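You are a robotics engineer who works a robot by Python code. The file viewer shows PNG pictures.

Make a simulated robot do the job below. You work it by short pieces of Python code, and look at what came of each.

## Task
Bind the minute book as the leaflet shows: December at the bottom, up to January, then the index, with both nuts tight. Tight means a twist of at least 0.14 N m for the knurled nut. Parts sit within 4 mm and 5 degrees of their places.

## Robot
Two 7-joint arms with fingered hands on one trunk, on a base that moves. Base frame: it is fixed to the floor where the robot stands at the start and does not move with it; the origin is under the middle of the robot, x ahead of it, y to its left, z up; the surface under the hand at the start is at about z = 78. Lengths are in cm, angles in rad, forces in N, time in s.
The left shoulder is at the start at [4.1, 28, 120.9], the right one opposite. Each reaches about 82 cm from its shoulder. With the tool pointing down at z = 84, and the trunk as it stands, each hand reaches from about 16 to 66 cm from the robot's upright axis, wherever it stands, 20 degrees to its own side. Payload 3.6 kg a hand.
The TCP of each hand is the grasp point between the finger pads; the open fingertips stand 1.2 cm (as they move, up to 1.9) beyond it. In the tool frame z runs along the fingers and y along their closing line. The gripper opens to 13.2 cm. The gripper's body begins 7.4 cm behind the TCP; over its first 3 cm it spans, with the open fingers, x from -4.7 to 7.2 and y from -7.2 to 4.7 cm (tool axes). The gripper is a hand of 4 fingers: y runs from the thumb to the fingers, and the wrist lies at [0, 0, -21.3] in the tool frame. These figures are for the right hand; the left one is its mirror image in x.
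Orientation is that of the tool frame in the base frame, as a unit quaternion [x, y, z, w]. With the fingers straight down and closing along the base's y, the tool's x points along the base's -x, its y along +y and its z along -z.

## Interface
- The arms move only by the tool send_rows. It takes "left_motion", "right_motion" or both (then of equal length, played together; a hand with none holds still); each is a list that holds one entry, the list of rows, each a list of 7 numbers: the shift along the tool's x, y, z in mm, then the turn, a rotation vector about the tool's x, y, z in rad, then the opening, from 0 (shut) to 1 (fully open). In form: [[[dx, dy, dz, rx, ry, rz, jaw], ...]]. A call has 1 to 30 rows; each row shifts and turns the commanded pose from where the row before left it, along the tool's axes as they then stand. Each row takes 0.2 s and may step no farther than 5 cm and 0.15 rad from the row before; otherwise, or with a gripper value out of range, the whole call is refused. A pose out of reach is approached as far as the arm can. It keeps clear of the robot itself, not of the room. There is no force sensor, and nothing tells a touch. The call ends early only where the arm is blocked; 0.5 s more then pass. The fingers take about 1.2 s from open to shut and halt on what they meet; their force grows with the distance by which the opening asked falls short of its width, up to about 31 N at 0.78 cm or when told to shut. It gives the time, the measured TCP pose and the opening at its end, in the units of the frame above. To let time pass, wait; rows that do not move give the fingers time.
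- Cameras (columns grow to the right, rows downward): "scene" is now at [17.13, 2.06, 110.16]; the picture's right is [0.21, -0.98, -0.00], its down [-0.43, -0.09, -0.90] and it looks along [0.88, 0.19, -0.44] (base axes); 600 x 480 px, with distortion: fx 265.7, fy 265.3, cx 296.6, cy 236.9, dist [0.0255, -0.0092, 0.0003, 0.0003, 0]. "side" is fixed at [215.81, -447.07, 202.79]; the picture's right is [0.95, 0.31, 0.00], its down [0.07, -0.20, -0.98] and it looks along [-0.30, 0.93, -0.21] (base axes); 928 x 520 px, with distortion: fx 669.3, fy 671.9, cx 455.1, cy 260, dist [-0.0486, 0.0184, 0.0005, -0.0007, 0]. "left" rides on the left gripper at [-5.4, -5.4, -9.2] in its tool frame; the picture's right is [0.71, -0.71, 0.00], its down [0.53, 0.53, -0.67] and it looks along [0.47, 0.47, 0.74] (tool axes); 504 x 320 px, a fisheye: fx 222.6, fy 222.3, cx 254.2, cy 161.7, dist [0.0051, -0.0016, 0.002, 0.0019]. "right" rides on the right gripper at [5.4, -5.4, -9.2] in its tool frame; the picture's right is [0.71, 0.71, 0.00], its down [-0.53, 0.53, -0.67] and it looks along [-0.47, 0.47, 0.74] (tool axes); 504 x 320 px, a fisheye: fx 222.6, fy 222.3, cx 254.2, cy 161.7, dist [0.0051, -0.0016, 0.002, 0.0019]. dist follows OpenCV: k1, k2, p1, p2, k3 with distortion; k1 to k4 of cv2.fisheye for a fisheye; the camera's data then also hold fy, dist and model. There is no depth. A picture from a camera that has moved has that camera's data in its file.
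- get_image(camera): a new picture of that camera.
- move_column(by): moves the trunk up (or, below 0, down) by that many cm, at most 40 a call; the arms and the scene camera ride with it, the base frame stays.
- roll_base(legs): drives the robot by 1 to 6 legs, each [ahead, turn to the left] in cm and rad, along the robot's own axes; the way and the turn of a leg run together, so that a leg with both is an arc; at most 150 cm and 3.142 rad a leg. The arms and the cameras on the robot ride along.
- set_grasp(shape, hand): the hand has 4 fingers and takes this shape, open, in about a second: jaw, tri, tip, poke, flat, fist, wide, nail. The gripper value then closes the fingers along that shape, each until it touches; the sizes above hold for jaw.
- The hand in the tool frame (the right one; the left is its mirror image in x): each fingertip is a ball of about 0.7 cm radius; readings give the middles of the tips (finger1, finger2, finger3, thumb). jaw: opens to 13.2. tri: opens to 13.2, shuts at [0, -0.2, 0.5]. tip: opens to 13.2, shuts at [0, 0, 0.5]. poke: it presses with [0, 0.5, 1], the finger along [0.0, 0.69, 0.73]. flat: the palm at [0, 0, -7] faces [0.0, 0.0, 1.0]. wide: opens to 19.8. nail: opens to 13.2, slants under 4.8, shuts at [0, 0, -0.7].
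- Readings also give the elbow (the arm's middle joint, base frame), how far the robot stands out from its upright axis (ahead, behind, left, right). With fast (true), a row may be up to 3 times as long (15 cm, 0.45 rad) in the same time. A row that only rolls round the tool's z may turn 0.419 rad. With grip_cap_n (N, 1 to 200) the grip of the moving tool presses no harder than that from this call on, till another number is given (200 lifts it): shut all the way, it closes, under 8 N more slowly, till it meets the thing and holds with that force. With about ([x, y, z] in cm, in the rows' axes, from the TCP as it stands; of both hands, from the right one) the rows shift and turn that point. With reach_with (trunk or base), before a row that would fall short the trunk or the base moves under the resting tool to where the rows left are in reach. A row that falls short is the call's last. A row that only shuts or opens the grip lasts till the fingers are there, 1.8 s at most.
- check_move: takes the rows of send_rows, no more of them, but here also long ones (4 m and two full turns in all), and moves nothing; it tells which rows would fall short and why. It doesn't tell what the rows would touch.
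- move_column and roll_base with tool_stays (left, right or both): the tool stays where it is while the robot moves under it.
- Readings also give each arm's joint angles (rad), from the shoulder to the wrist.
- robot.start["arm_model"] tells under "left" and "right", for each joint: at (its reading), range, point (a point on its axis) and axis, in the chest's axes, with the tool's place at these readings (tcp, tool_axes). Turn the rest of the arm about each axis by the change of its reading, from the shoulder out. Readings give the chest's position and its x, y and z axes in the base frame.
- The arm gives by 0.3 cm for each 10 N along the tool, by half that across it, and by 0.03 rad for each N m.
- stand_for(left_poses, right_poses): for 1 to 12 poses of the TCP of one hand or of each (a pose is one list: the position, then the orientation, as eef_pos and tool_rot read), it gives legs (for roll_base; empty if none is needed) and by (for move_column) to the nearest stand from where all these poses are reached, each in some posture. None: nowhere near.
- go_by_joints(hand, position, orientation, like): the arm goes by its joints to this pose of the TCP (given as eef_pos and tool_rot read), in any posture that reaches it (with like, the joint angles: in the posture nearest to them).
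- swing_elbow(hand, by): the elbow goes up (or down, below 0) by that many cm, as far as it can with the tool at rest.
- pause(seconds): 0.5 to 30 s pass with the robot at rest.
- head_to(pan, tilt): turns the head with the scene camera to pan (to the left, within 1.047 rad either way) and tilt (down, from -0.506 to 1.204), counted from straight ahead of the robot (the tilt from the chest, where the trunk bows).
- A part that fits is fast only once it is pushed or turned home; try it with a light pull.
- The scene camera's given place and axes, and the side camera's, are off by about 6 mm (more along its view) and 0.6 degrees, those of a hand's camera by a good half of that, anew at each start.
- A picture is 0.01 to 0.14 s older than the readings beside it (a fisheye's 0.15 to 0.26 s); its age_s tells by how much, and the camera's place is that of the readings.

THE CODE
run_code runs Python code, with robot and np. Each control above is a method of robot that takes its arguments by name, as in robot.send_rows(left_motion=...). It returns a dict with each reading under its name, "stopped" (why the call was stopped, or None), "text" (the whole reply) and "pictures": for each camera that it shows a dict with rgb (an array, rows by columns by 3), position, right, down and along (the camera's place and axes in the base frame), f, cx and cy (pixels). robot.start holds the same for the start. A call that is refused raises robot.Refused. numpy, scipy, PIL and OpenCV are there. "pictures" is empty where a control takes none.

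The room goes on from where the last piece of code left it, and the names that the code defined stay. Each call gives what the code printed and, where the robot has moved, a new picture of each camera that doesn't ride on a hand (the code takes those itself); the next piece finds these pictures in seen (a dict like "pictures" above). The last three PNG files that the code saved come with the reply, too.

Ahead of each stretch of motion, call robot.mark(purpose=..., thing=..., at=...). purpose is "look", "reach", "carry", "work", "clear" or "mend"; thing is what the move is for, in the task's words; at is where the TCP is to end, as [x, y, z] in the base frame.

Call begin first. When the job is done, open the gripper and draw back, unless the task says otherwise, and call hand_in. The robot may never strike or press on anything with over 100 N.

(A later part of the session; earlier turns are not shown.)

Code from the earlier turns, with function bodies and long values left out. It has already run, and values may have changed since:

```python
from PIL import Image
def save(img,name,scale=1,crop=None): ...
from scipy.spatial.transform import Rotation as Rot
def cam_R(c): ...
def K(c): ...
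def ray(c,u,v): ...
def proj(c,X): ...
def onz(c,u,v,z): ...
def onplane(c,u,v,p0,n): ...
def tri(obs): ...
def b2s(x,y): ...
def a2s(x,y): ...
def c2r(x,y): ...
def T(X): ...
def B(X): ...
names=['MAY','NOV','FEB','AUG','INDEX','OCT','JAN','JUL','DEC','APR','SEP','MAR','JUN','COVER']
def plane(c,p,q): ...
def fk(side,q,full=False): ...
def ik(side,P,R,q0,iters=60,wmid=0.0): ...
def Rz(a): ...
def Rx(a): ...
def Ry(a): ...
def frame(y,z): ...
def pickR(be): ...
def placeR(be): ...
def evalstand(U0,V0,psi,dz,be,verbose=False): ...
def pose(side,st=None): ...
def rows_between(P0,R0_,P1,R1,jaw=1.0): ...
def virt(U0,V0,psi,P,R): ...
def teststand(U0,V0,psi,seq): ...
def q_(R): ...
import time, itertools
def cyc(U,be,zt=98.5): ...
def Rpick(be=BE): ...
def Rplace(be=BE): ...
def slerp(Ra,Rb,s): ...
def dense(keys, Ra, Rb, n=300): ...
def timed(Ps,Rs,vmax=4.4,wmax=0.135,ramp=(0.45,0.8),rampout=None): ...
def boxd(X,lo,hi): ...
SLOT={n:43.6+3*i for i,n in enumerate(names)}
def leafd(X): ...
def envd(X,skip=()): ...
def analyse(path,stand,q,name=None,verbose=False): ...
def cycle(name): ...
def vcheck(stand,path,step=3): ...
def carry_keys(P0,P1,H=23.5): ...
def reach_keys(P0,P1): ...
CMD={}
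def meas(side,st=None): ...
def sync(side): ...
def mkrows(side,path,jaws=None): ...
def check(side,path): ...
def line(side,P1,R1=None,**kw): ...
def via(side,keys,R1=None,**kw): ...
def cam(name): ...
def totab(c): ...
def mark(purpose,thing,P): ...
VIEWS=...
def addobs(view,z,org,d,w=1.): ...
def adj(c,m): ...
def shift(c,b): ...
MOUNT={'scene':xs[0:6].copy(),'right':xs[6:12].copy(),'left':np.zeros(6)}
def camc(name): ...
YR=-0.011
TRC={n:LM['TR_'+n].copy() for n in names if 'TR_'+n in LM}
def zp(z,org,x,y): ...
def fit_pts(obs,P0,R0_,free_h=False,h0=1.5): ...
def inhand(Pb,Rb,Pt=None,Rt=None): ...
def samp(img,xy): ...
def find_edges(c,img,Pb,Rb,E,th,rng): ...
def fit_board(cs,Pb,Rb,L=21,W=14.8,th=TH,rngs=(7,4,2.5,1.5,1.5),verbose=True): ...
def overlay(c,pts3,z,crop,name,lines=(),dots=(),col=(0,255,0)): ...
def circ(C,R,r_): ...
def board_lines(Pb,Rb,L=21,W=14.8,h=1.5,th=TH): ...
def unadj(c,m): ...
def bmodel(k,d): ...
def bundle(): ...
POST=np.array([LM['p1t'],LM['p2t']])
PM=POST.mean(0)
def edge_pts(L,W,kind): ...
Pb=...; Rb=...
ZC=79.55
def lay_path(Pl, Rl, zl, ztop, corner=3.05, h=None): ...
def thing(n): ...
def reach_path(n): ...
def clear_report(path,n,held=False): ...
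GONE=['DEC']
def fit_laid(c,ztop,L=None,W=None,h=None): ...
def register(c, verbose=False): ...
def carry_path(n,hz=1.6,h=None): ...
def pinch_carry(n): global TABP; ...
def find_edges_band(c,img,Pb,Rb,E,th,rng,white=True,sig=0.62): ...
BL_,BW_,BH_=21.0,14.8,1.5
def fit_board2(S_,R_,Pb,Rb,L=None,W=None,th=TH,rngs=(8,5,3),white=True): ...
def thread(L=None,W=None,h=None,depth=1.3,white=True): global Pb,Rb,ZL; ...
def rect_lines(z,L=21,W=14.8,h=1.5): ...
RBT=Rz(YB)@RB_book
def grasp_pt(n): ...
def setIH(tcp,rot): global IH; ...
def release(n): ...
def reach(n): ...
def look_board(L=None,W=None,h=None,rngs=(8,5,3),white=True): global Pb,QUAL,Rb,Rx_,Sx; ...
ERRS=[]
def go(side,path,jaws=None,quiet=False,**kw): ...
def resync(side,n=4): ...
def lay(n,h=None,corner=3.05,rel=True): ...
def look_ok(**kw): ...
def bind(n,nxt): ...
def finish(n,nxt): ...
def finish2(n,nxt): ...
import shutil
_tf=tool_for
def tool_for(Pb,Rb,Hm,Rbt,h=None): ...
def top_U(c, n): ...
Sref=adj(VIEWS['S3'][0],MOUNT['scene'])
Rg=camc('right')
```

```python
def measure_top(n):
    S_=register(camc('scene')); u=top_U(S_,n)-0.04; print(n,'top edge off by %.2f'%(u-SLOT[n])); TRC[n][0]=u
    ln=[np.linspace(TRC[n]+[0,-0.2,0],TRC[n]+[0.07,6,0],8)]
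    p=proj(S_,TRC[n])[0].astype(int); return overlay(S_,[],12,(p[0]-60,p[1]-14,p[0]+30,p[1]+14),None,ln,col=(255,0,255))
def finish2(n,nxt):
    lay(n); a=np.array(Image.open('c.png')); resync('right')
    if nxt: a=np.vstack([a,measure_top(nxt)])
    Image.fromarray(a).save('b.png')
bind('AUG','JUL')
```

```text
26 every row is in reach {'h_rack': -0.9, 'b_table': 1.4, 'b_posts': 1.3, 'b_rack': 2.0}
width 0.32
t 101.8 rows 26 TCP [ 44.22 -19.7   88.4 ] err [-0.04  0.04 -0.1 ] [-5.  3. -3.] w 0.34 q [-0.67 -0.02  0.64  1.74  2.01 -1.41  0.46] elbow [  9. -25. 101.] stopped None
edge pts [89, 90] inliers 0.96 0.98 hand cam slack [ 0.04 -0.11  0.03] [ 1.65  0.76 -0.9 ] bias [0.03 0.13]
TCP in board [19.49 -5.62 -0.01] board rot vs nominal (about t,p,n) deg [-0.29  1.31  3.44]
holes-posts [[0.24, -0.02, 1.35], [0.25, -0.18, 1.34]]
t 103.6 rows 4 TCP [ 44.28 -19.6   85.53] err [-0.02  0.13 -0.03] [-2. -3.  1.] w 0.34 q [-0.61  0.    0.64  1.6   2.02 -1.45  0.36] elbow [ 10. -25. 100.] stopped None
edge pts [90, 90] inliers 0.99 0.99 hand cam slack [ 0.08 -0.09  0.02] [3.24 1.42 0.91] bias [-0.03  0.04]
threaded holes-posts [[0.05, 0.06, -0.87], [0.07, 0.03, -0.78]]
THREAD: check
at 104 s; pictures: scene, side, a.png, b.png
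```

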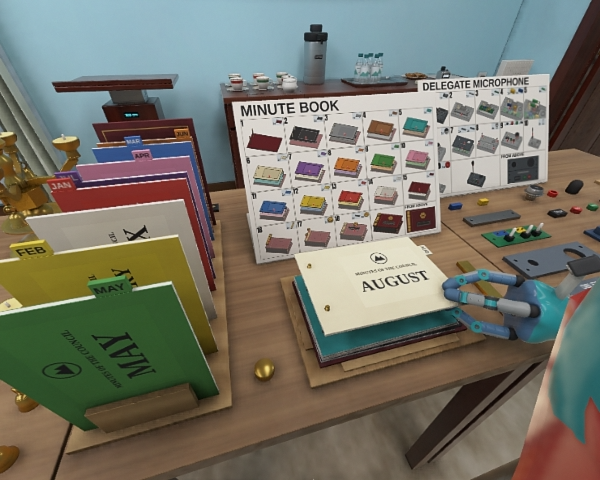

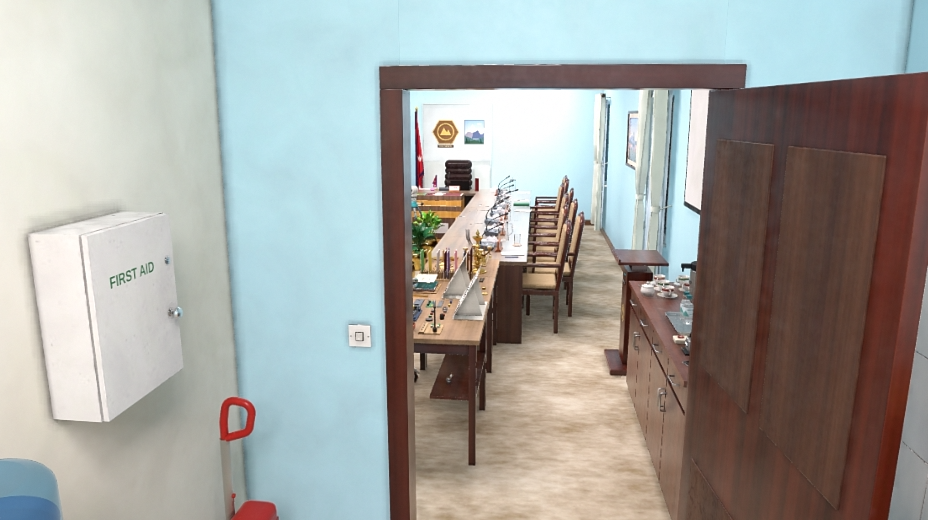

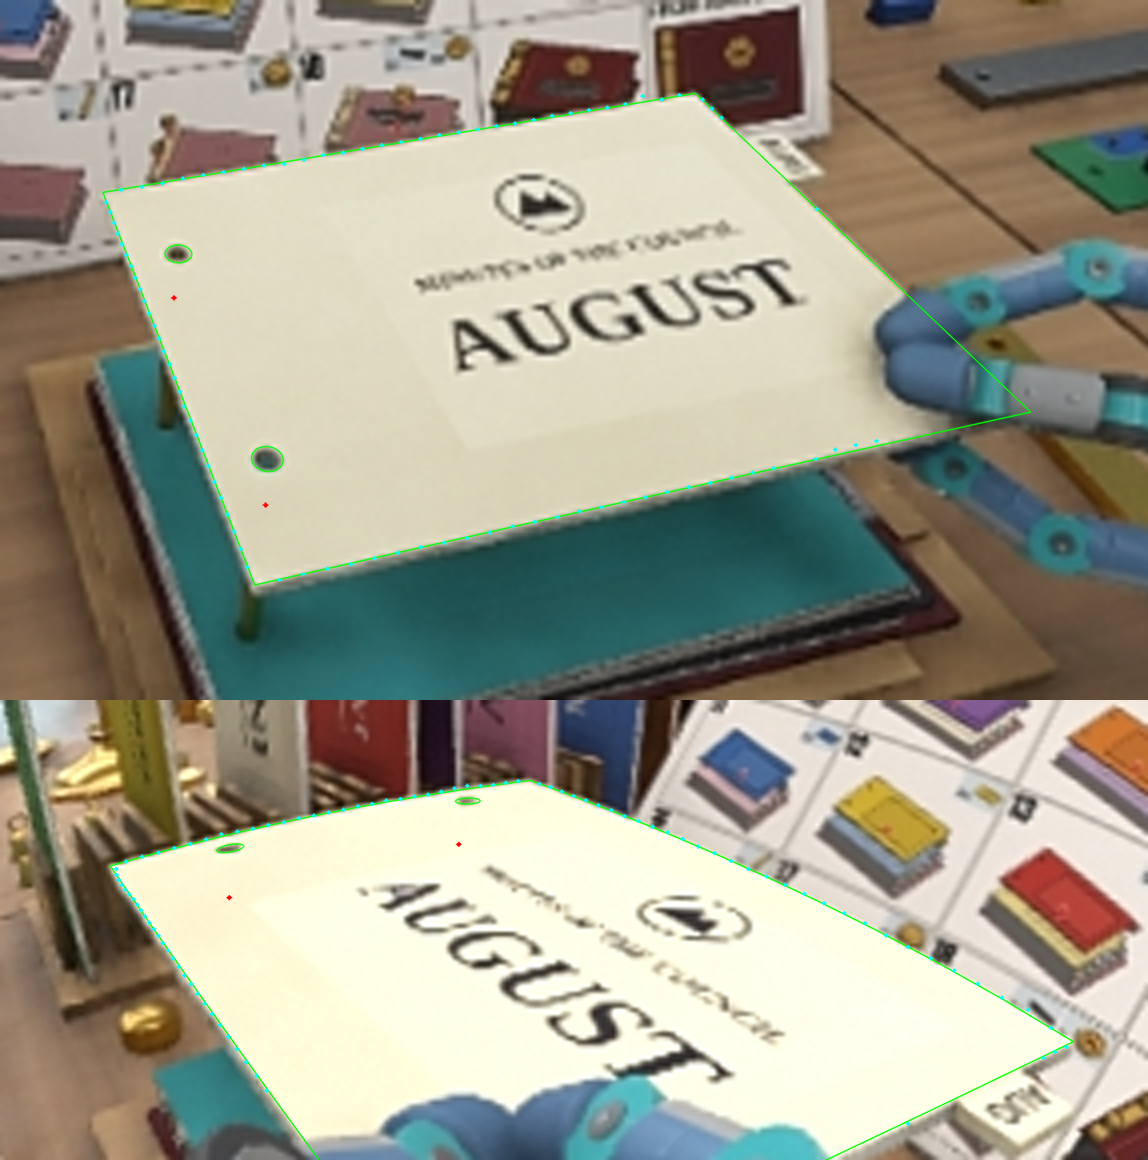

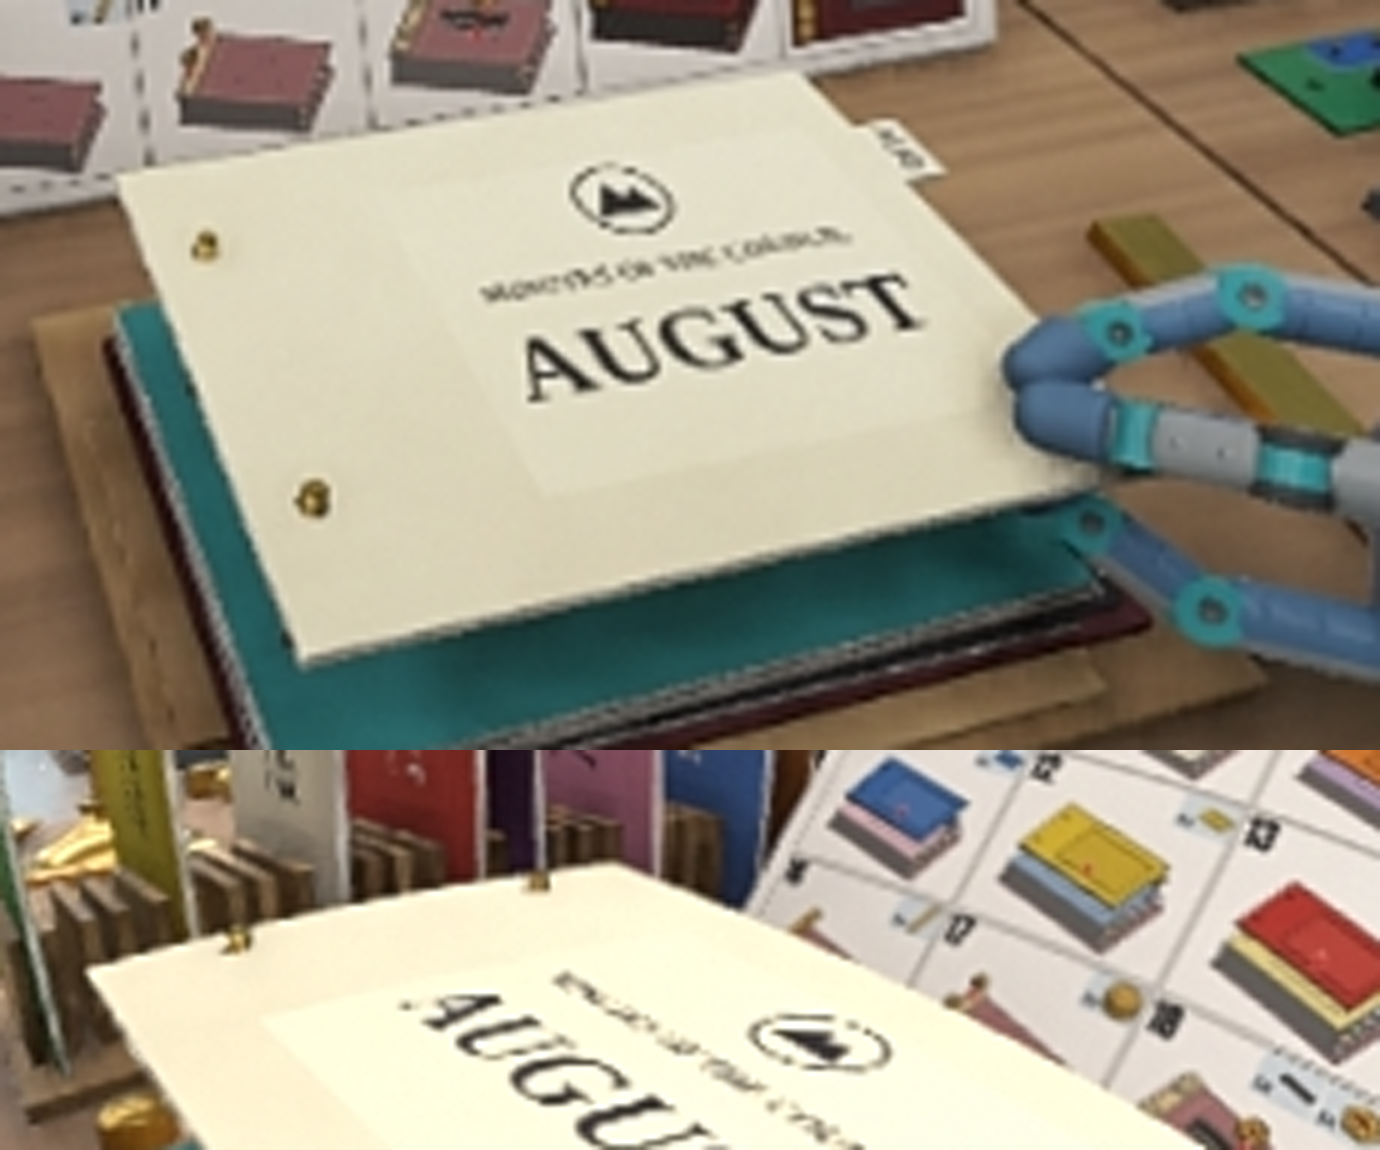

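```python
AIM=PM+[0.07,-0.01,0]; CEN=PM+[0.13,-0.01,0]
def lay(n,h=None,corner=3.05,rel=True):
    h=h or BH_
    zt=ZC+0.4*len(GONE); Pl,Rl=CMD['right']; Hn=Pb+Rb@[h,0,0]
    off=(Hn-CEN)*[1,1,0]*0.9
    path=[(p-off,r_) for p,r_ in lay_path(Pl,Rl,ZL,zt,corner)]
    if np.linalg.norm(off)>0.07: path=[(Pl-off-[0,0,0.1],Rl)]+path
    go('right',path)
    time.sleep(0.2); S_=register(camc('scene')); a=overlay(S_,[],4,(275,225,545,380),None); Image.fromarray(a).save('c.png')
    Pt,Rt=CMD['right']; D=Rt@Rl.T; Hx=np.array([CEN[0],CEN[1],zt+0.42]); Rx0=D@RBT
    P_,R_,F,_,q=fit_board2(S_,camc('right'),Hx-Rx0@[h,0,0],Rx0,*DIMS.get(n,(None,None)),rngs=(6,3),white=n!='COVER')
    gap=(P_+R_@[h,0,0])[2]-Hx[2]; print('spine above its place by %.2f'%gap)
    if gap>0.8 or not rel: raise RuntimeError('look before letting go')
    let_go(n,a)
DIMS={}
def let_go(n,a=None):
    zt=ZC+0.4*len(GONE)
    GONE.append(n); release(n)
    time.sleep(0.2); S_=register(camc('scene')); b=overlay(S_,[],4,(275,225,545,380),None,rect_lines(zt+0.4))
    Image.fromarray(b if a is None else np.vstack([a,b])).save('c.png')
def finish(n,nxt):
    ok=thread(); d=np.array([Pb+Rb@[BH_,s,0]-p for s,p in zip((-4,4),POST)])
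    if not(d[:,2].max()<-0.6 and np.abs(d[:,:2]).max()<0.3): print('THREAD: check'); return
    finish2(n,nxt)
finish2('AUG','JUL')
```

```text
t 105.1 rows 5 TCP [ 44.33 -19.56  83.96] err [-0.04  0.03 -0.24] [-8. -1.  1.] w 0.34 q [-0.64  0.    0.62  1.66  1.9  -1.38  0.34] elbow [  9. -25. 100.] stopped None
edge pts [89, 88] inliers 1.00 0.94 hand cam slack [ 0.06 -0.12  0.01] [ 3.15  0.43 -0.66] bias [0.02 0.02]
spine above its place by 0.13
t 107.4 rows 5 TCP [ 44.24 -23.75  83.4 ] err [ 0.09  0.08 -0.3 ] [-4. -6.  0.] w 2.14 q [-0.62  0.08  0.68  1.54  1.97 -1.45  0.3 ] elbow [ 11. -28. 100.] stopped None
resync [-0.    0.07 -0.17] [-4.74 -1.67 -0.01]
JUL top edge off by -0.44
at 107 s; pictures: scene, side, c.png, b.png
```

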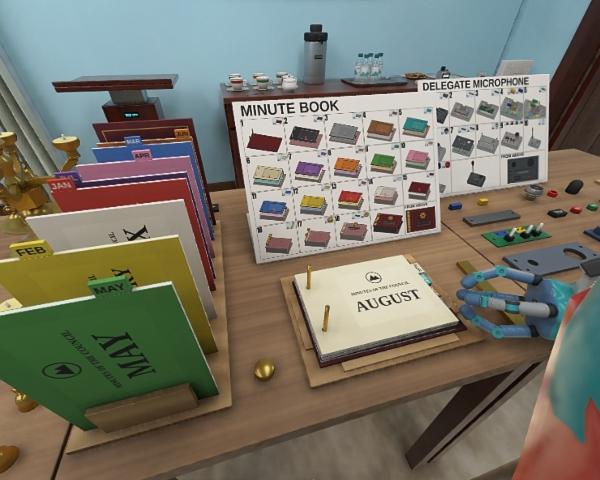

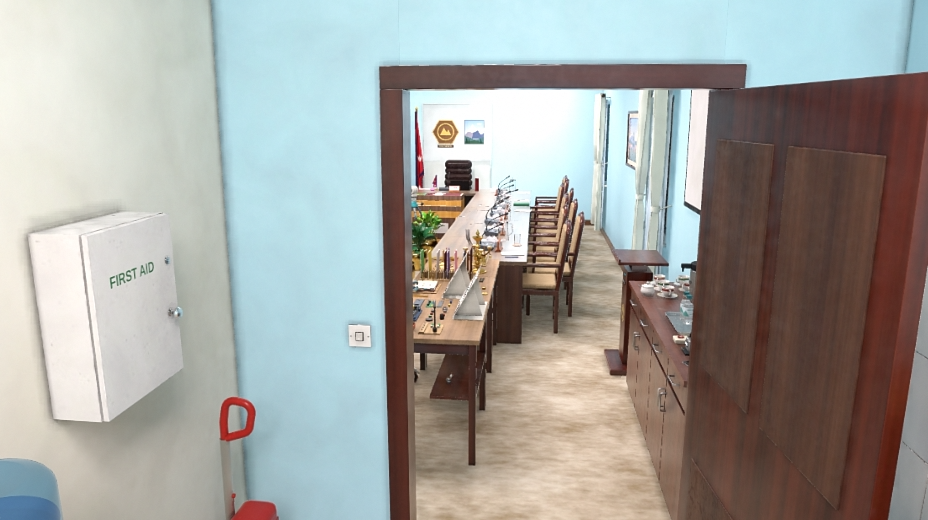

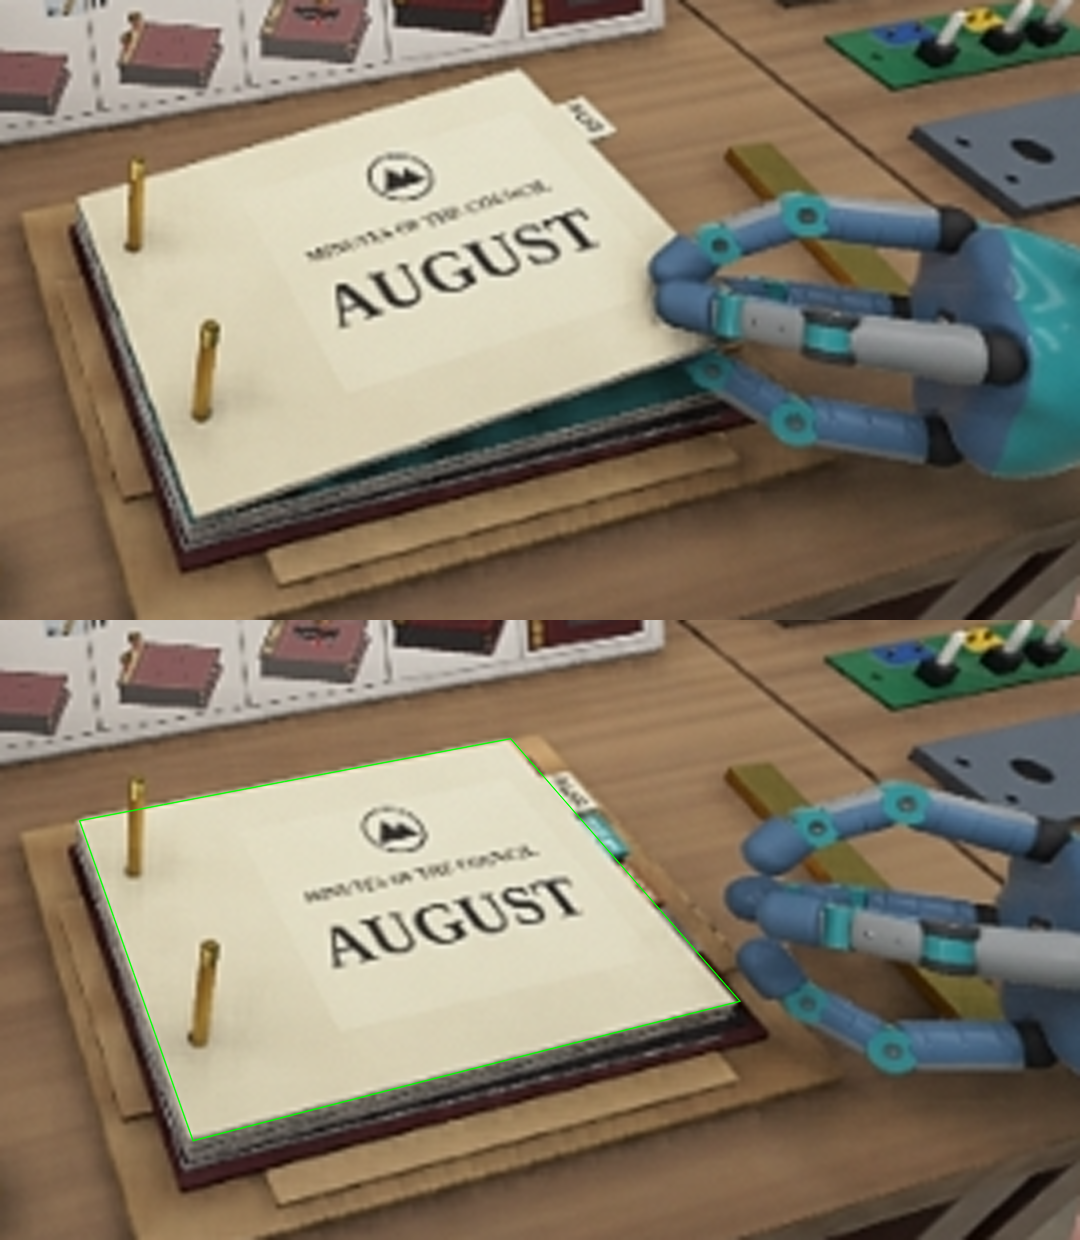

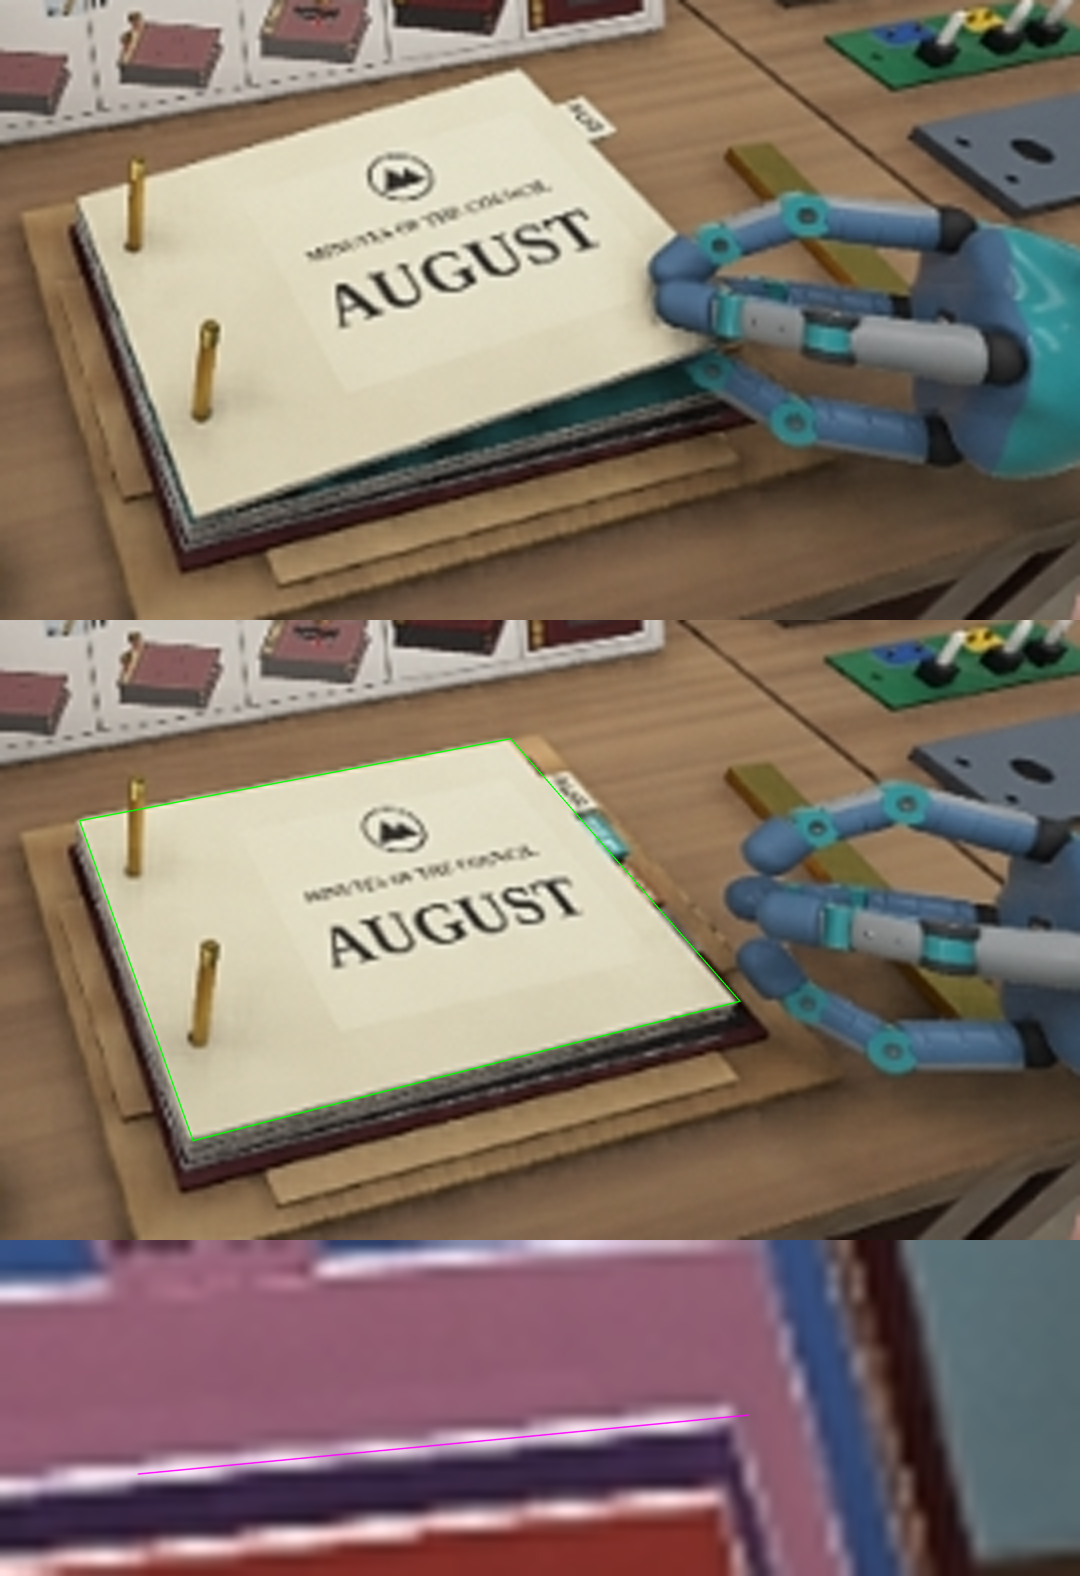

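```python
reach('JUL')
```

```text
22 every row is in reach {'h_rack': 1.9}
t 112.3 rows 22 TCP [62.53 14.91 98.66] err [-0.05 -0.04  0.13] [ 4.  6. -2.] w 2.14 q [ 0.67  0.57 -0.47  1.74  1.04 -1.52  0.47] elbow [ 51. -20. 108.] stopped None
at 112 s; pictures: scene, side, c.png
```

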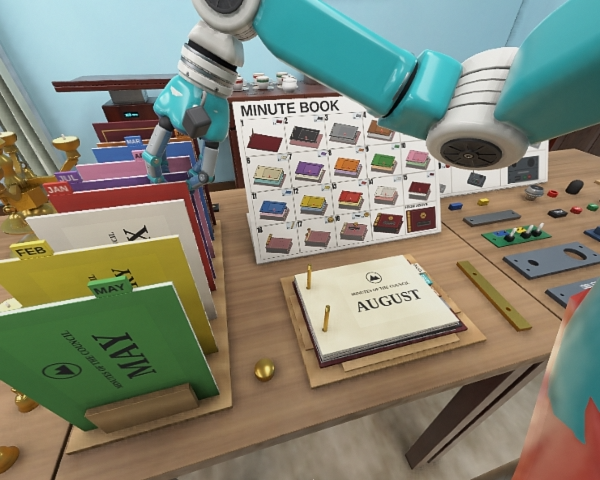

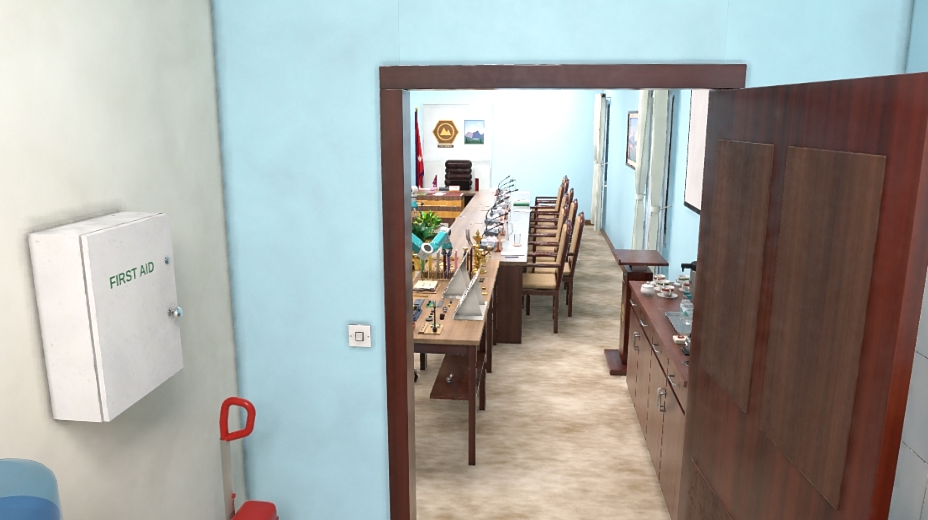

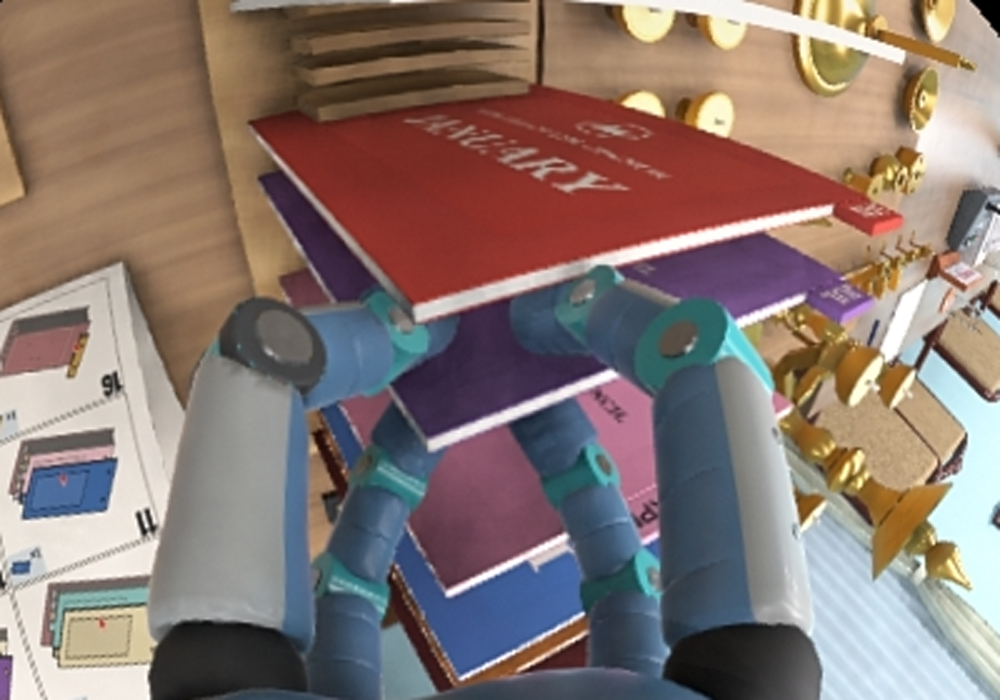

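```python
bind('JUL','JUN')
```

```text
26 every row is in reach {'h_rack': -1.3, 'b_table': 1.4, 'b_posts': 1.3, 'b_rack': 1.5}
width 0.53
t 120.4 rows 26 TCP [ 44.23 -19.71  88.6 ] err [-0.03  0.03  0.1 ] [-1.  4. -6.] w 0.57 q [-0.69  0.01  0.61  1.75  2.04 -1.38  0.45] elbow [  9. -26. 101.] stopped None
edge pts [89, 90] inliers 0.99 0.91 hand cam slack [ 0.04 -0.04 -0.  ] [ 0.73  1.13 -0.  ] bias [ 0.03 -0.02]
TCP in board [19.78 -5.92 -0.13] board rot vs nominal (about t,p,n) deg [-0.38  1.98  4.2 ]
holes-posts [[0.3, 0.29, 1.68], [0.32, 0.24, 1.66]]
t 121.5 rows 4 TCP [ 44.09 -20.    85.65] err [0.04 0.02 0.15] [ 6. -3. -4.] w 0.57 q [-0.64  0.02  0.61  1.61  2.05 -1.42  0.35] elbow [ 10. -26. 100.] stopped None
edge pts [91, 91] inliers 0.95 0.97 hand cam slack [ 0.08 -0.05  0.  ] [4.37 2.83 3.22] bias [-0.02  0.01]
threaded holes-posts [[0.12, -0.08, -1.02], [0.14, -0.15, -0.93]]
t 122.7 rows 4 TCP [ 44.08 -19.81  84.69] err [ 0.04 -0.08  0.09] [ 2.  4. -7.] w 0.57 q [-0.68  0.01  0.59  1.7   1.93 -1.33  0.35] elbow [  8. -26. 101.] stopped None
edge pts [91, 88] inliers 0.99 1.00 hand cam slack [ 0.05 -0.02  0.01] [1.38 2.1  1.27] bias [-0.03  0.02]
spine above its place by 0.21
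t 125.0 rows 5 TCP [ 44.02 -24.14  84.13] err [ 0.19 -0.15  0.03] [ 3.  2. -4.] w 2.12 q [-0.66  0.09  0.65  1.57  2.   -1.41  0.3 ] elbow [ 10. -28. 101.] stopped None
resync [ 0.06 -0.04  0.09] [ 2.32  1.9  -5.46]
JUN top edge off by -0.08
at 125 s; pictures: scene, side, a.png, c.png, b.png
```

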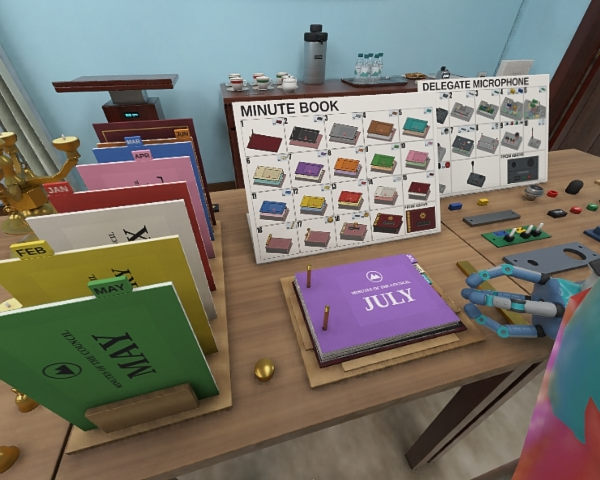

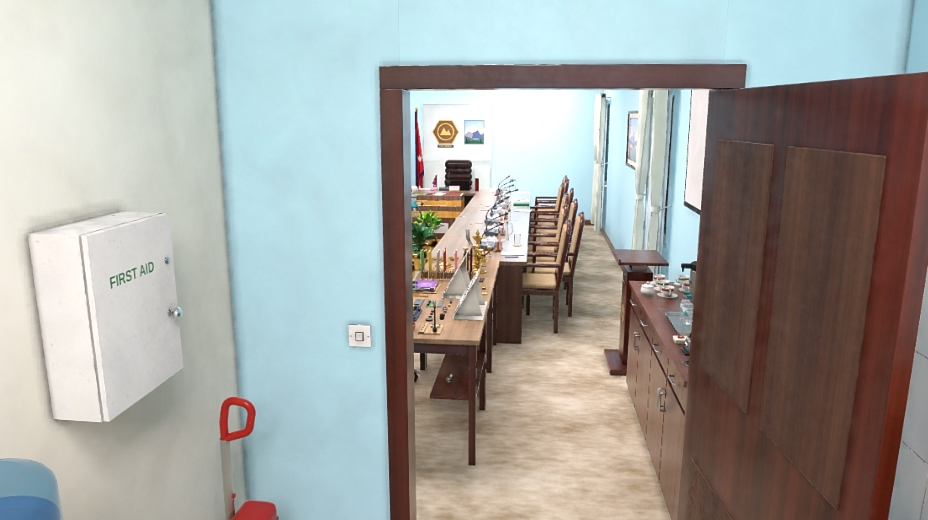

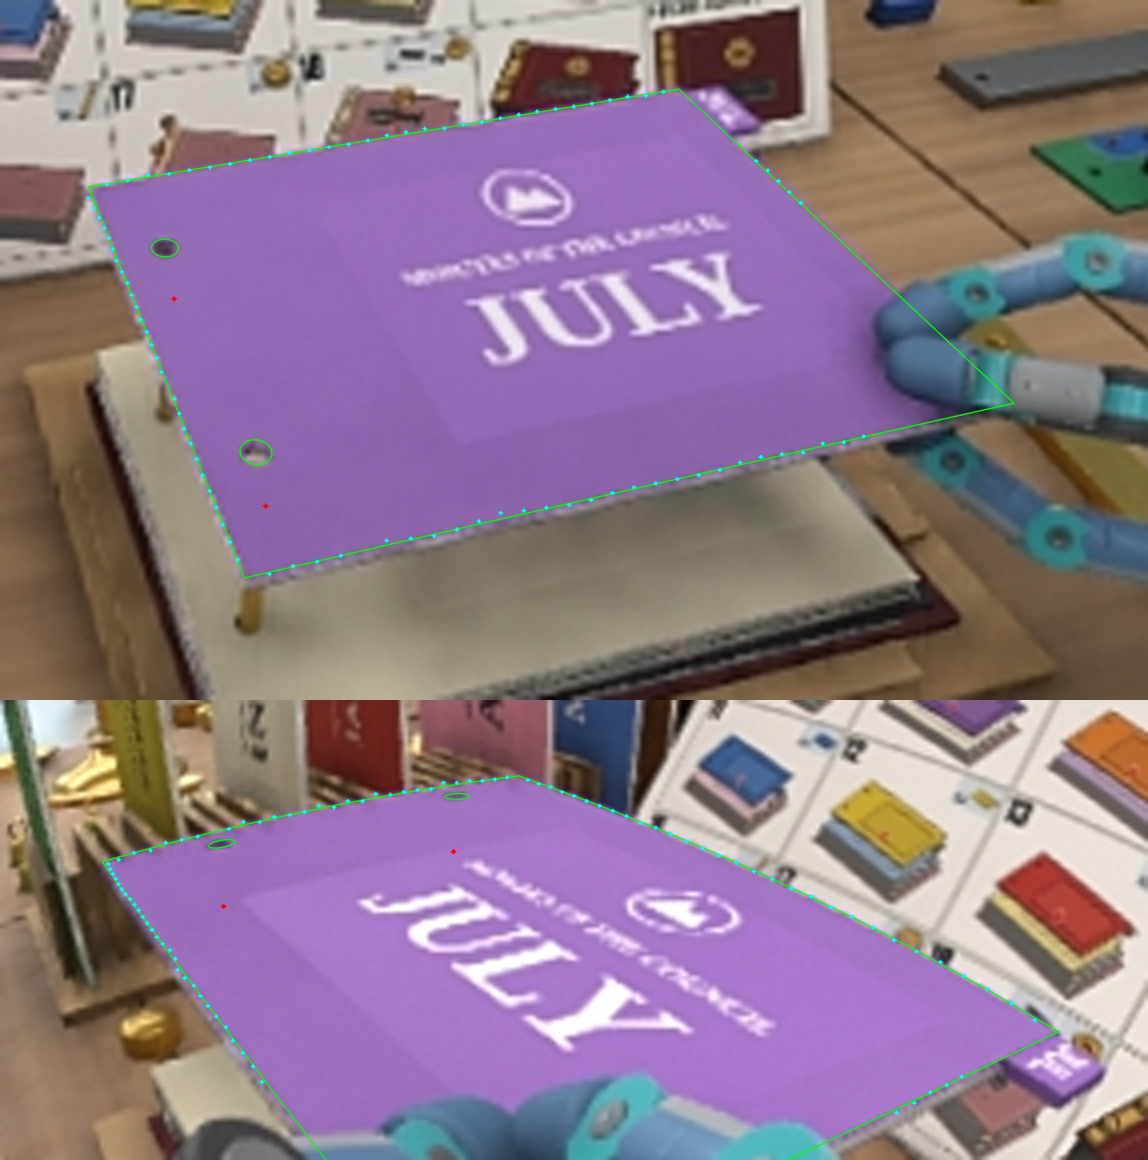

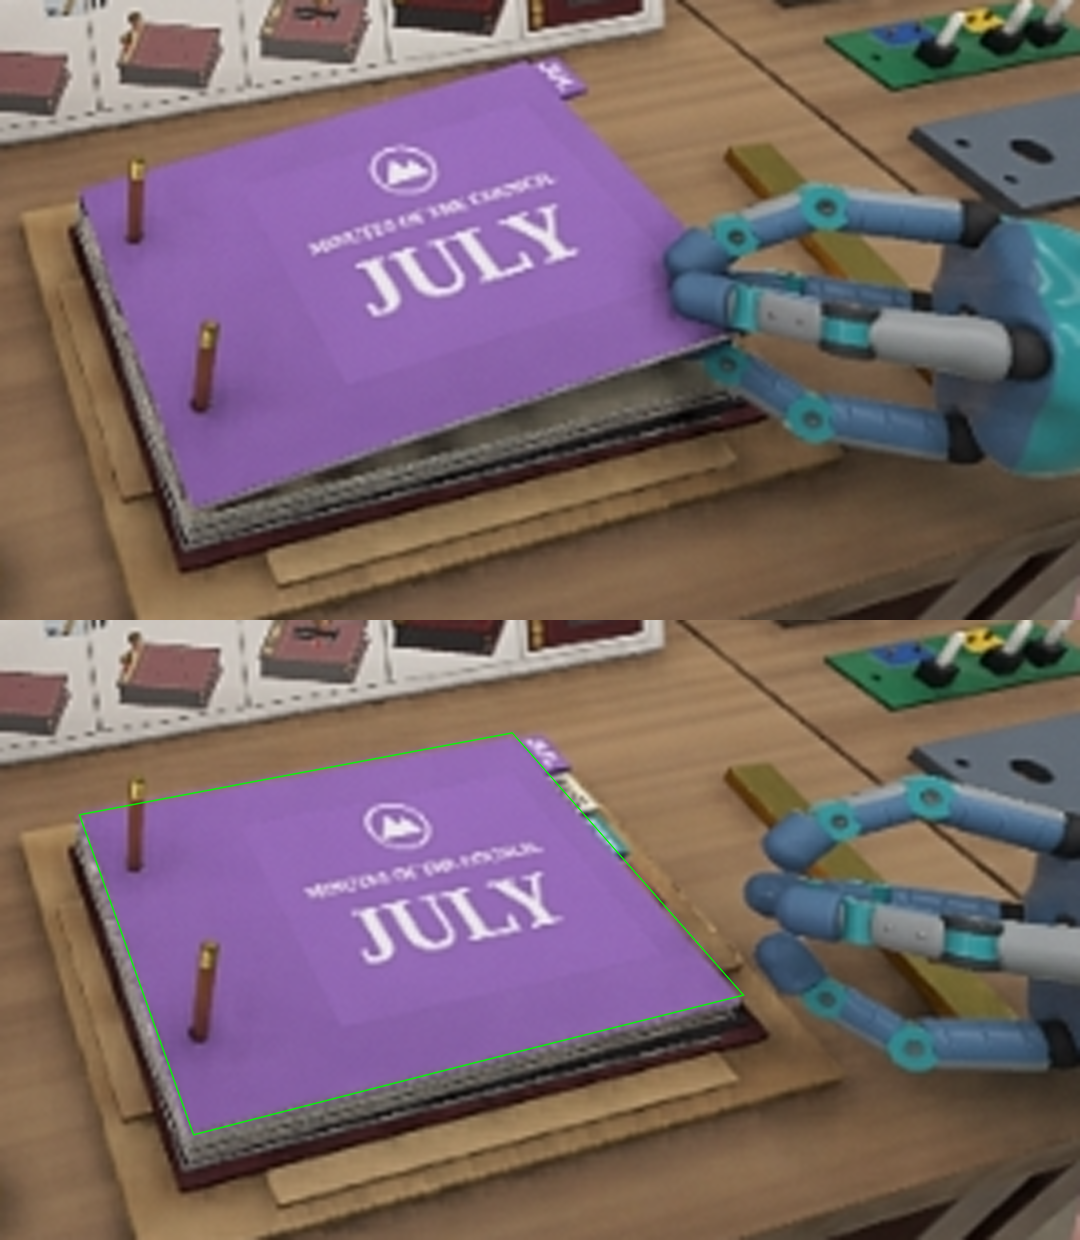

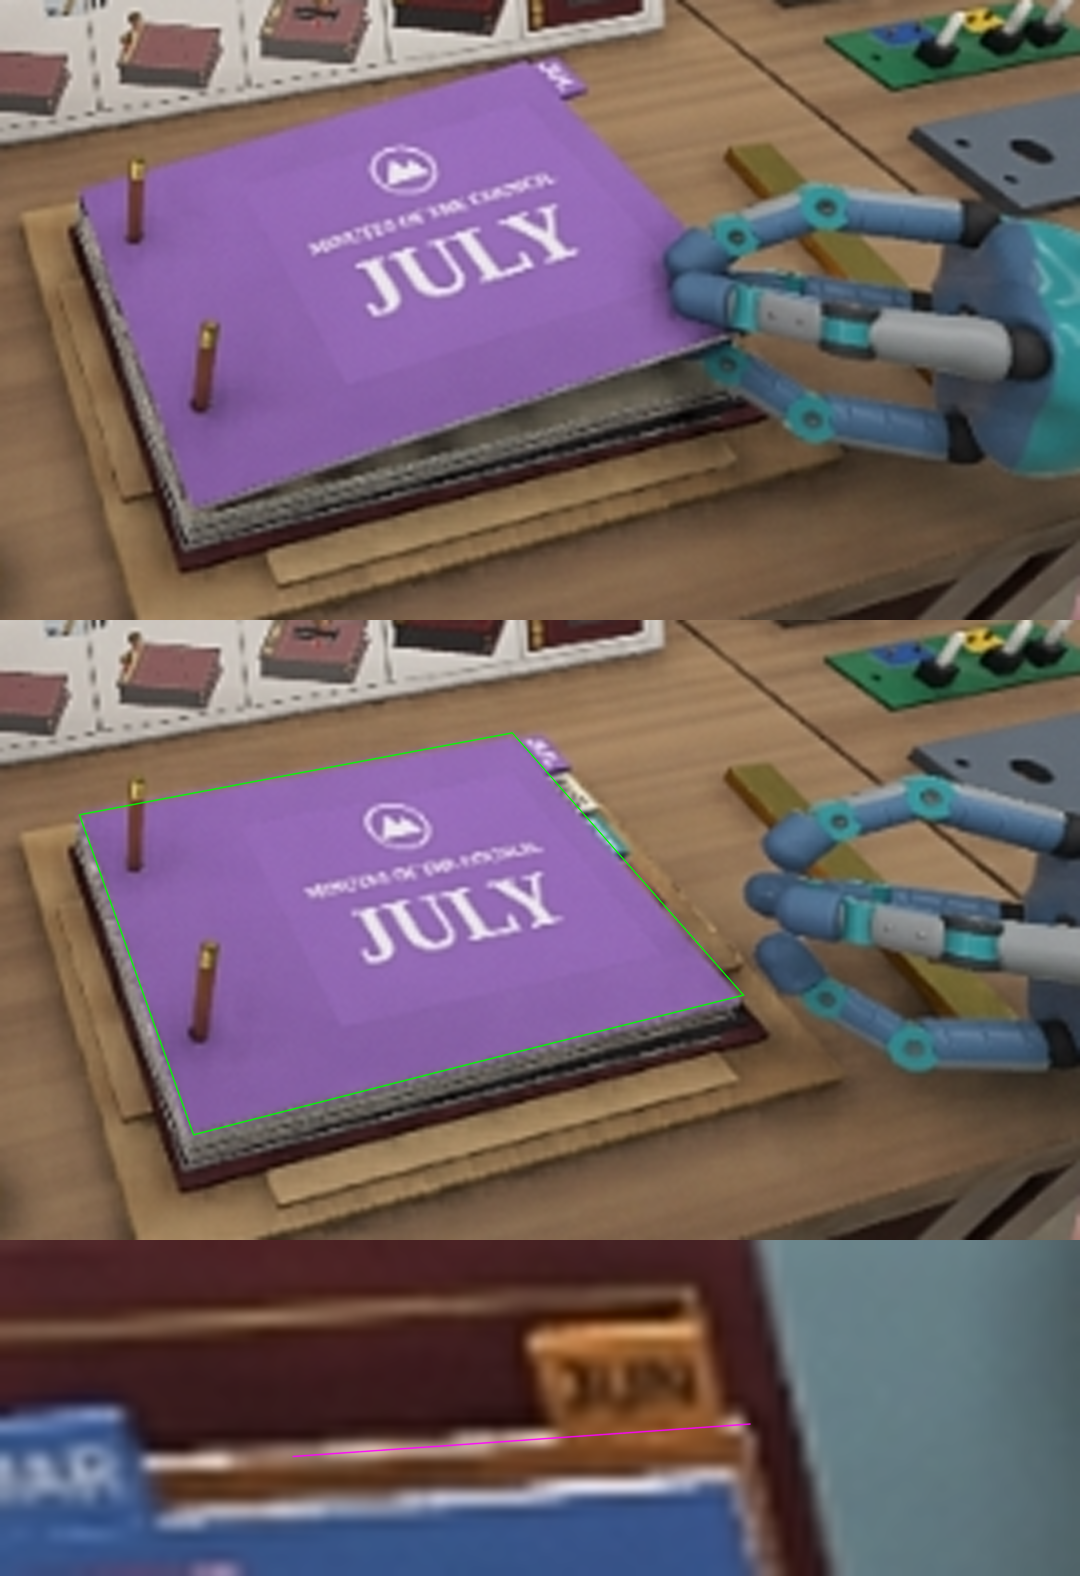

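```python
def resync(side,n=4,g=0.35):
    E=[e for e in ERRS if e[0]==side][-n:]
    if not E: return
    dp=np.mean([e[1] for e in E],0); dr=np.mean([e[2] for e in E],0)
    CMD[side]=(CMD[side][0]+g*dp,Rot.from_rotvec(dr*g).as_matrix()@CMD[side][1]); ERRS[:]=[e for e in ERRS if e[0]!=side]
GOFF={'JUN':np.array([-0.12,-0.1,0.8])}
def grasp_pt(n): return TRC[n]+Rz(YR)@np.array([0,1.85,-1.55])+GOFF.get(n,0)
def finish2(n,nxt):
    lay(n); a=np.array(Image.open('c.png')); resync('right')
    if nxt: a=np.vstack([a,measure_top(nxt)])
    Image.fromarray(a).save('c.png')
reach('JUN')
```

```text
24 every row is in reach {'h_rack': 1.8}
t 131.0 rows 24 TCP [77.17 14.89 99.38] err [-0.15  0.09  0.1 ] [4. 0. 1.] w 2.12 q [ 0.97  0.53 -0.46  1.01  1.17 -1.41  0.01] elbow [ 55. -14. 114.] stopped None
at 131 s; pictures: scene, side, c.png
```

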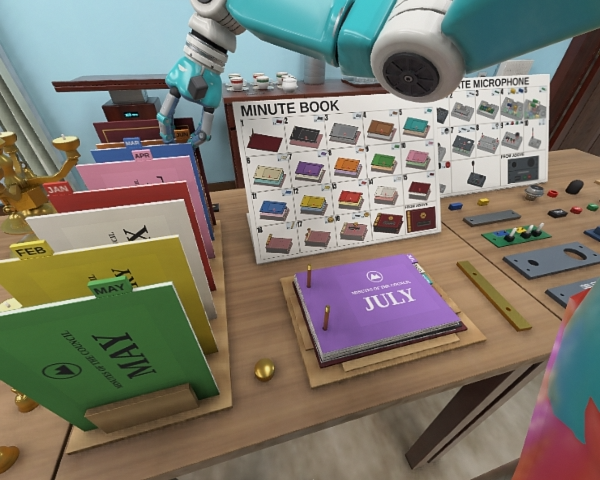

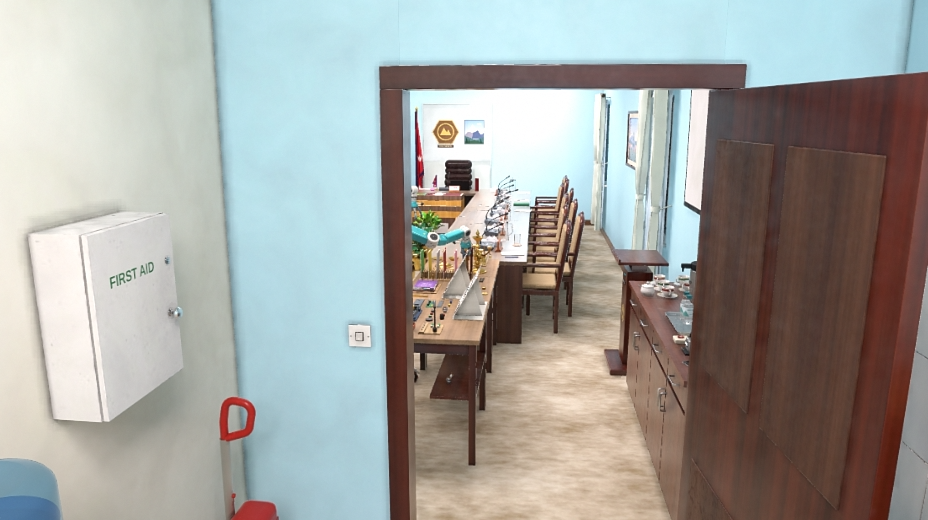

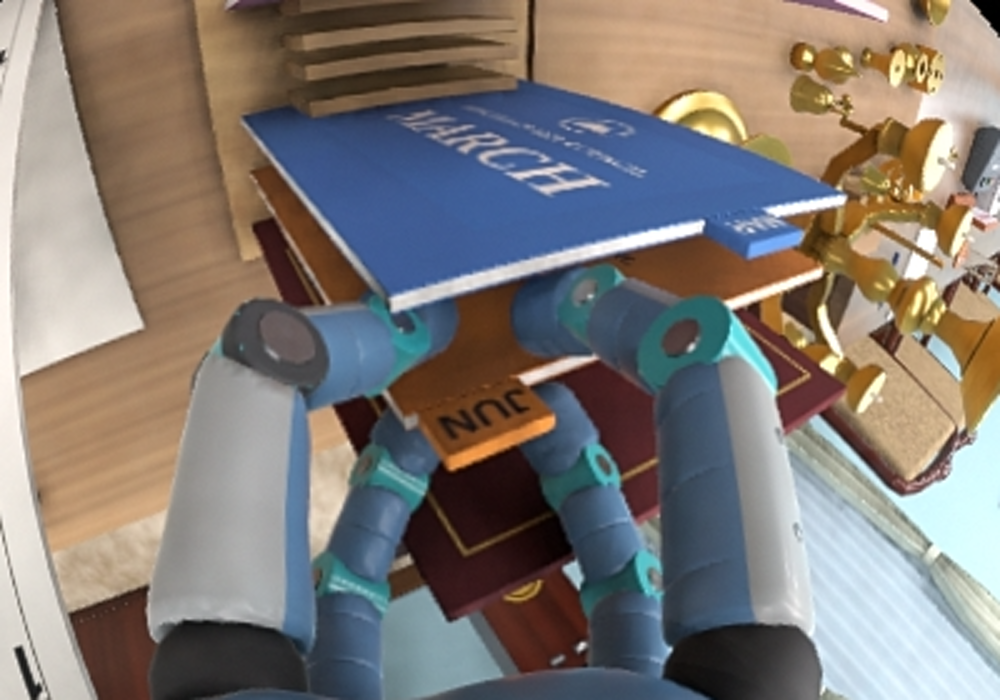

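```python
RJ=camc('right'); save(RJ['rgb'],'b.png',3)
setIH([20.35,-5.7,0],[-0.1,2.0,4.1])
path=carry_path('JUN'); print(check('right',path[1::2]+[path[-1]]),clear_report(path,'JUN',True))
```

```text
every row is in reach {'h_leaf': 2.9, 'h_rack': -0.9, 'b_table': 1.3, 'b_posts': 1.3, 'b_rack': 1.8}
at 131 s; pictures: scene, side, b.png
```

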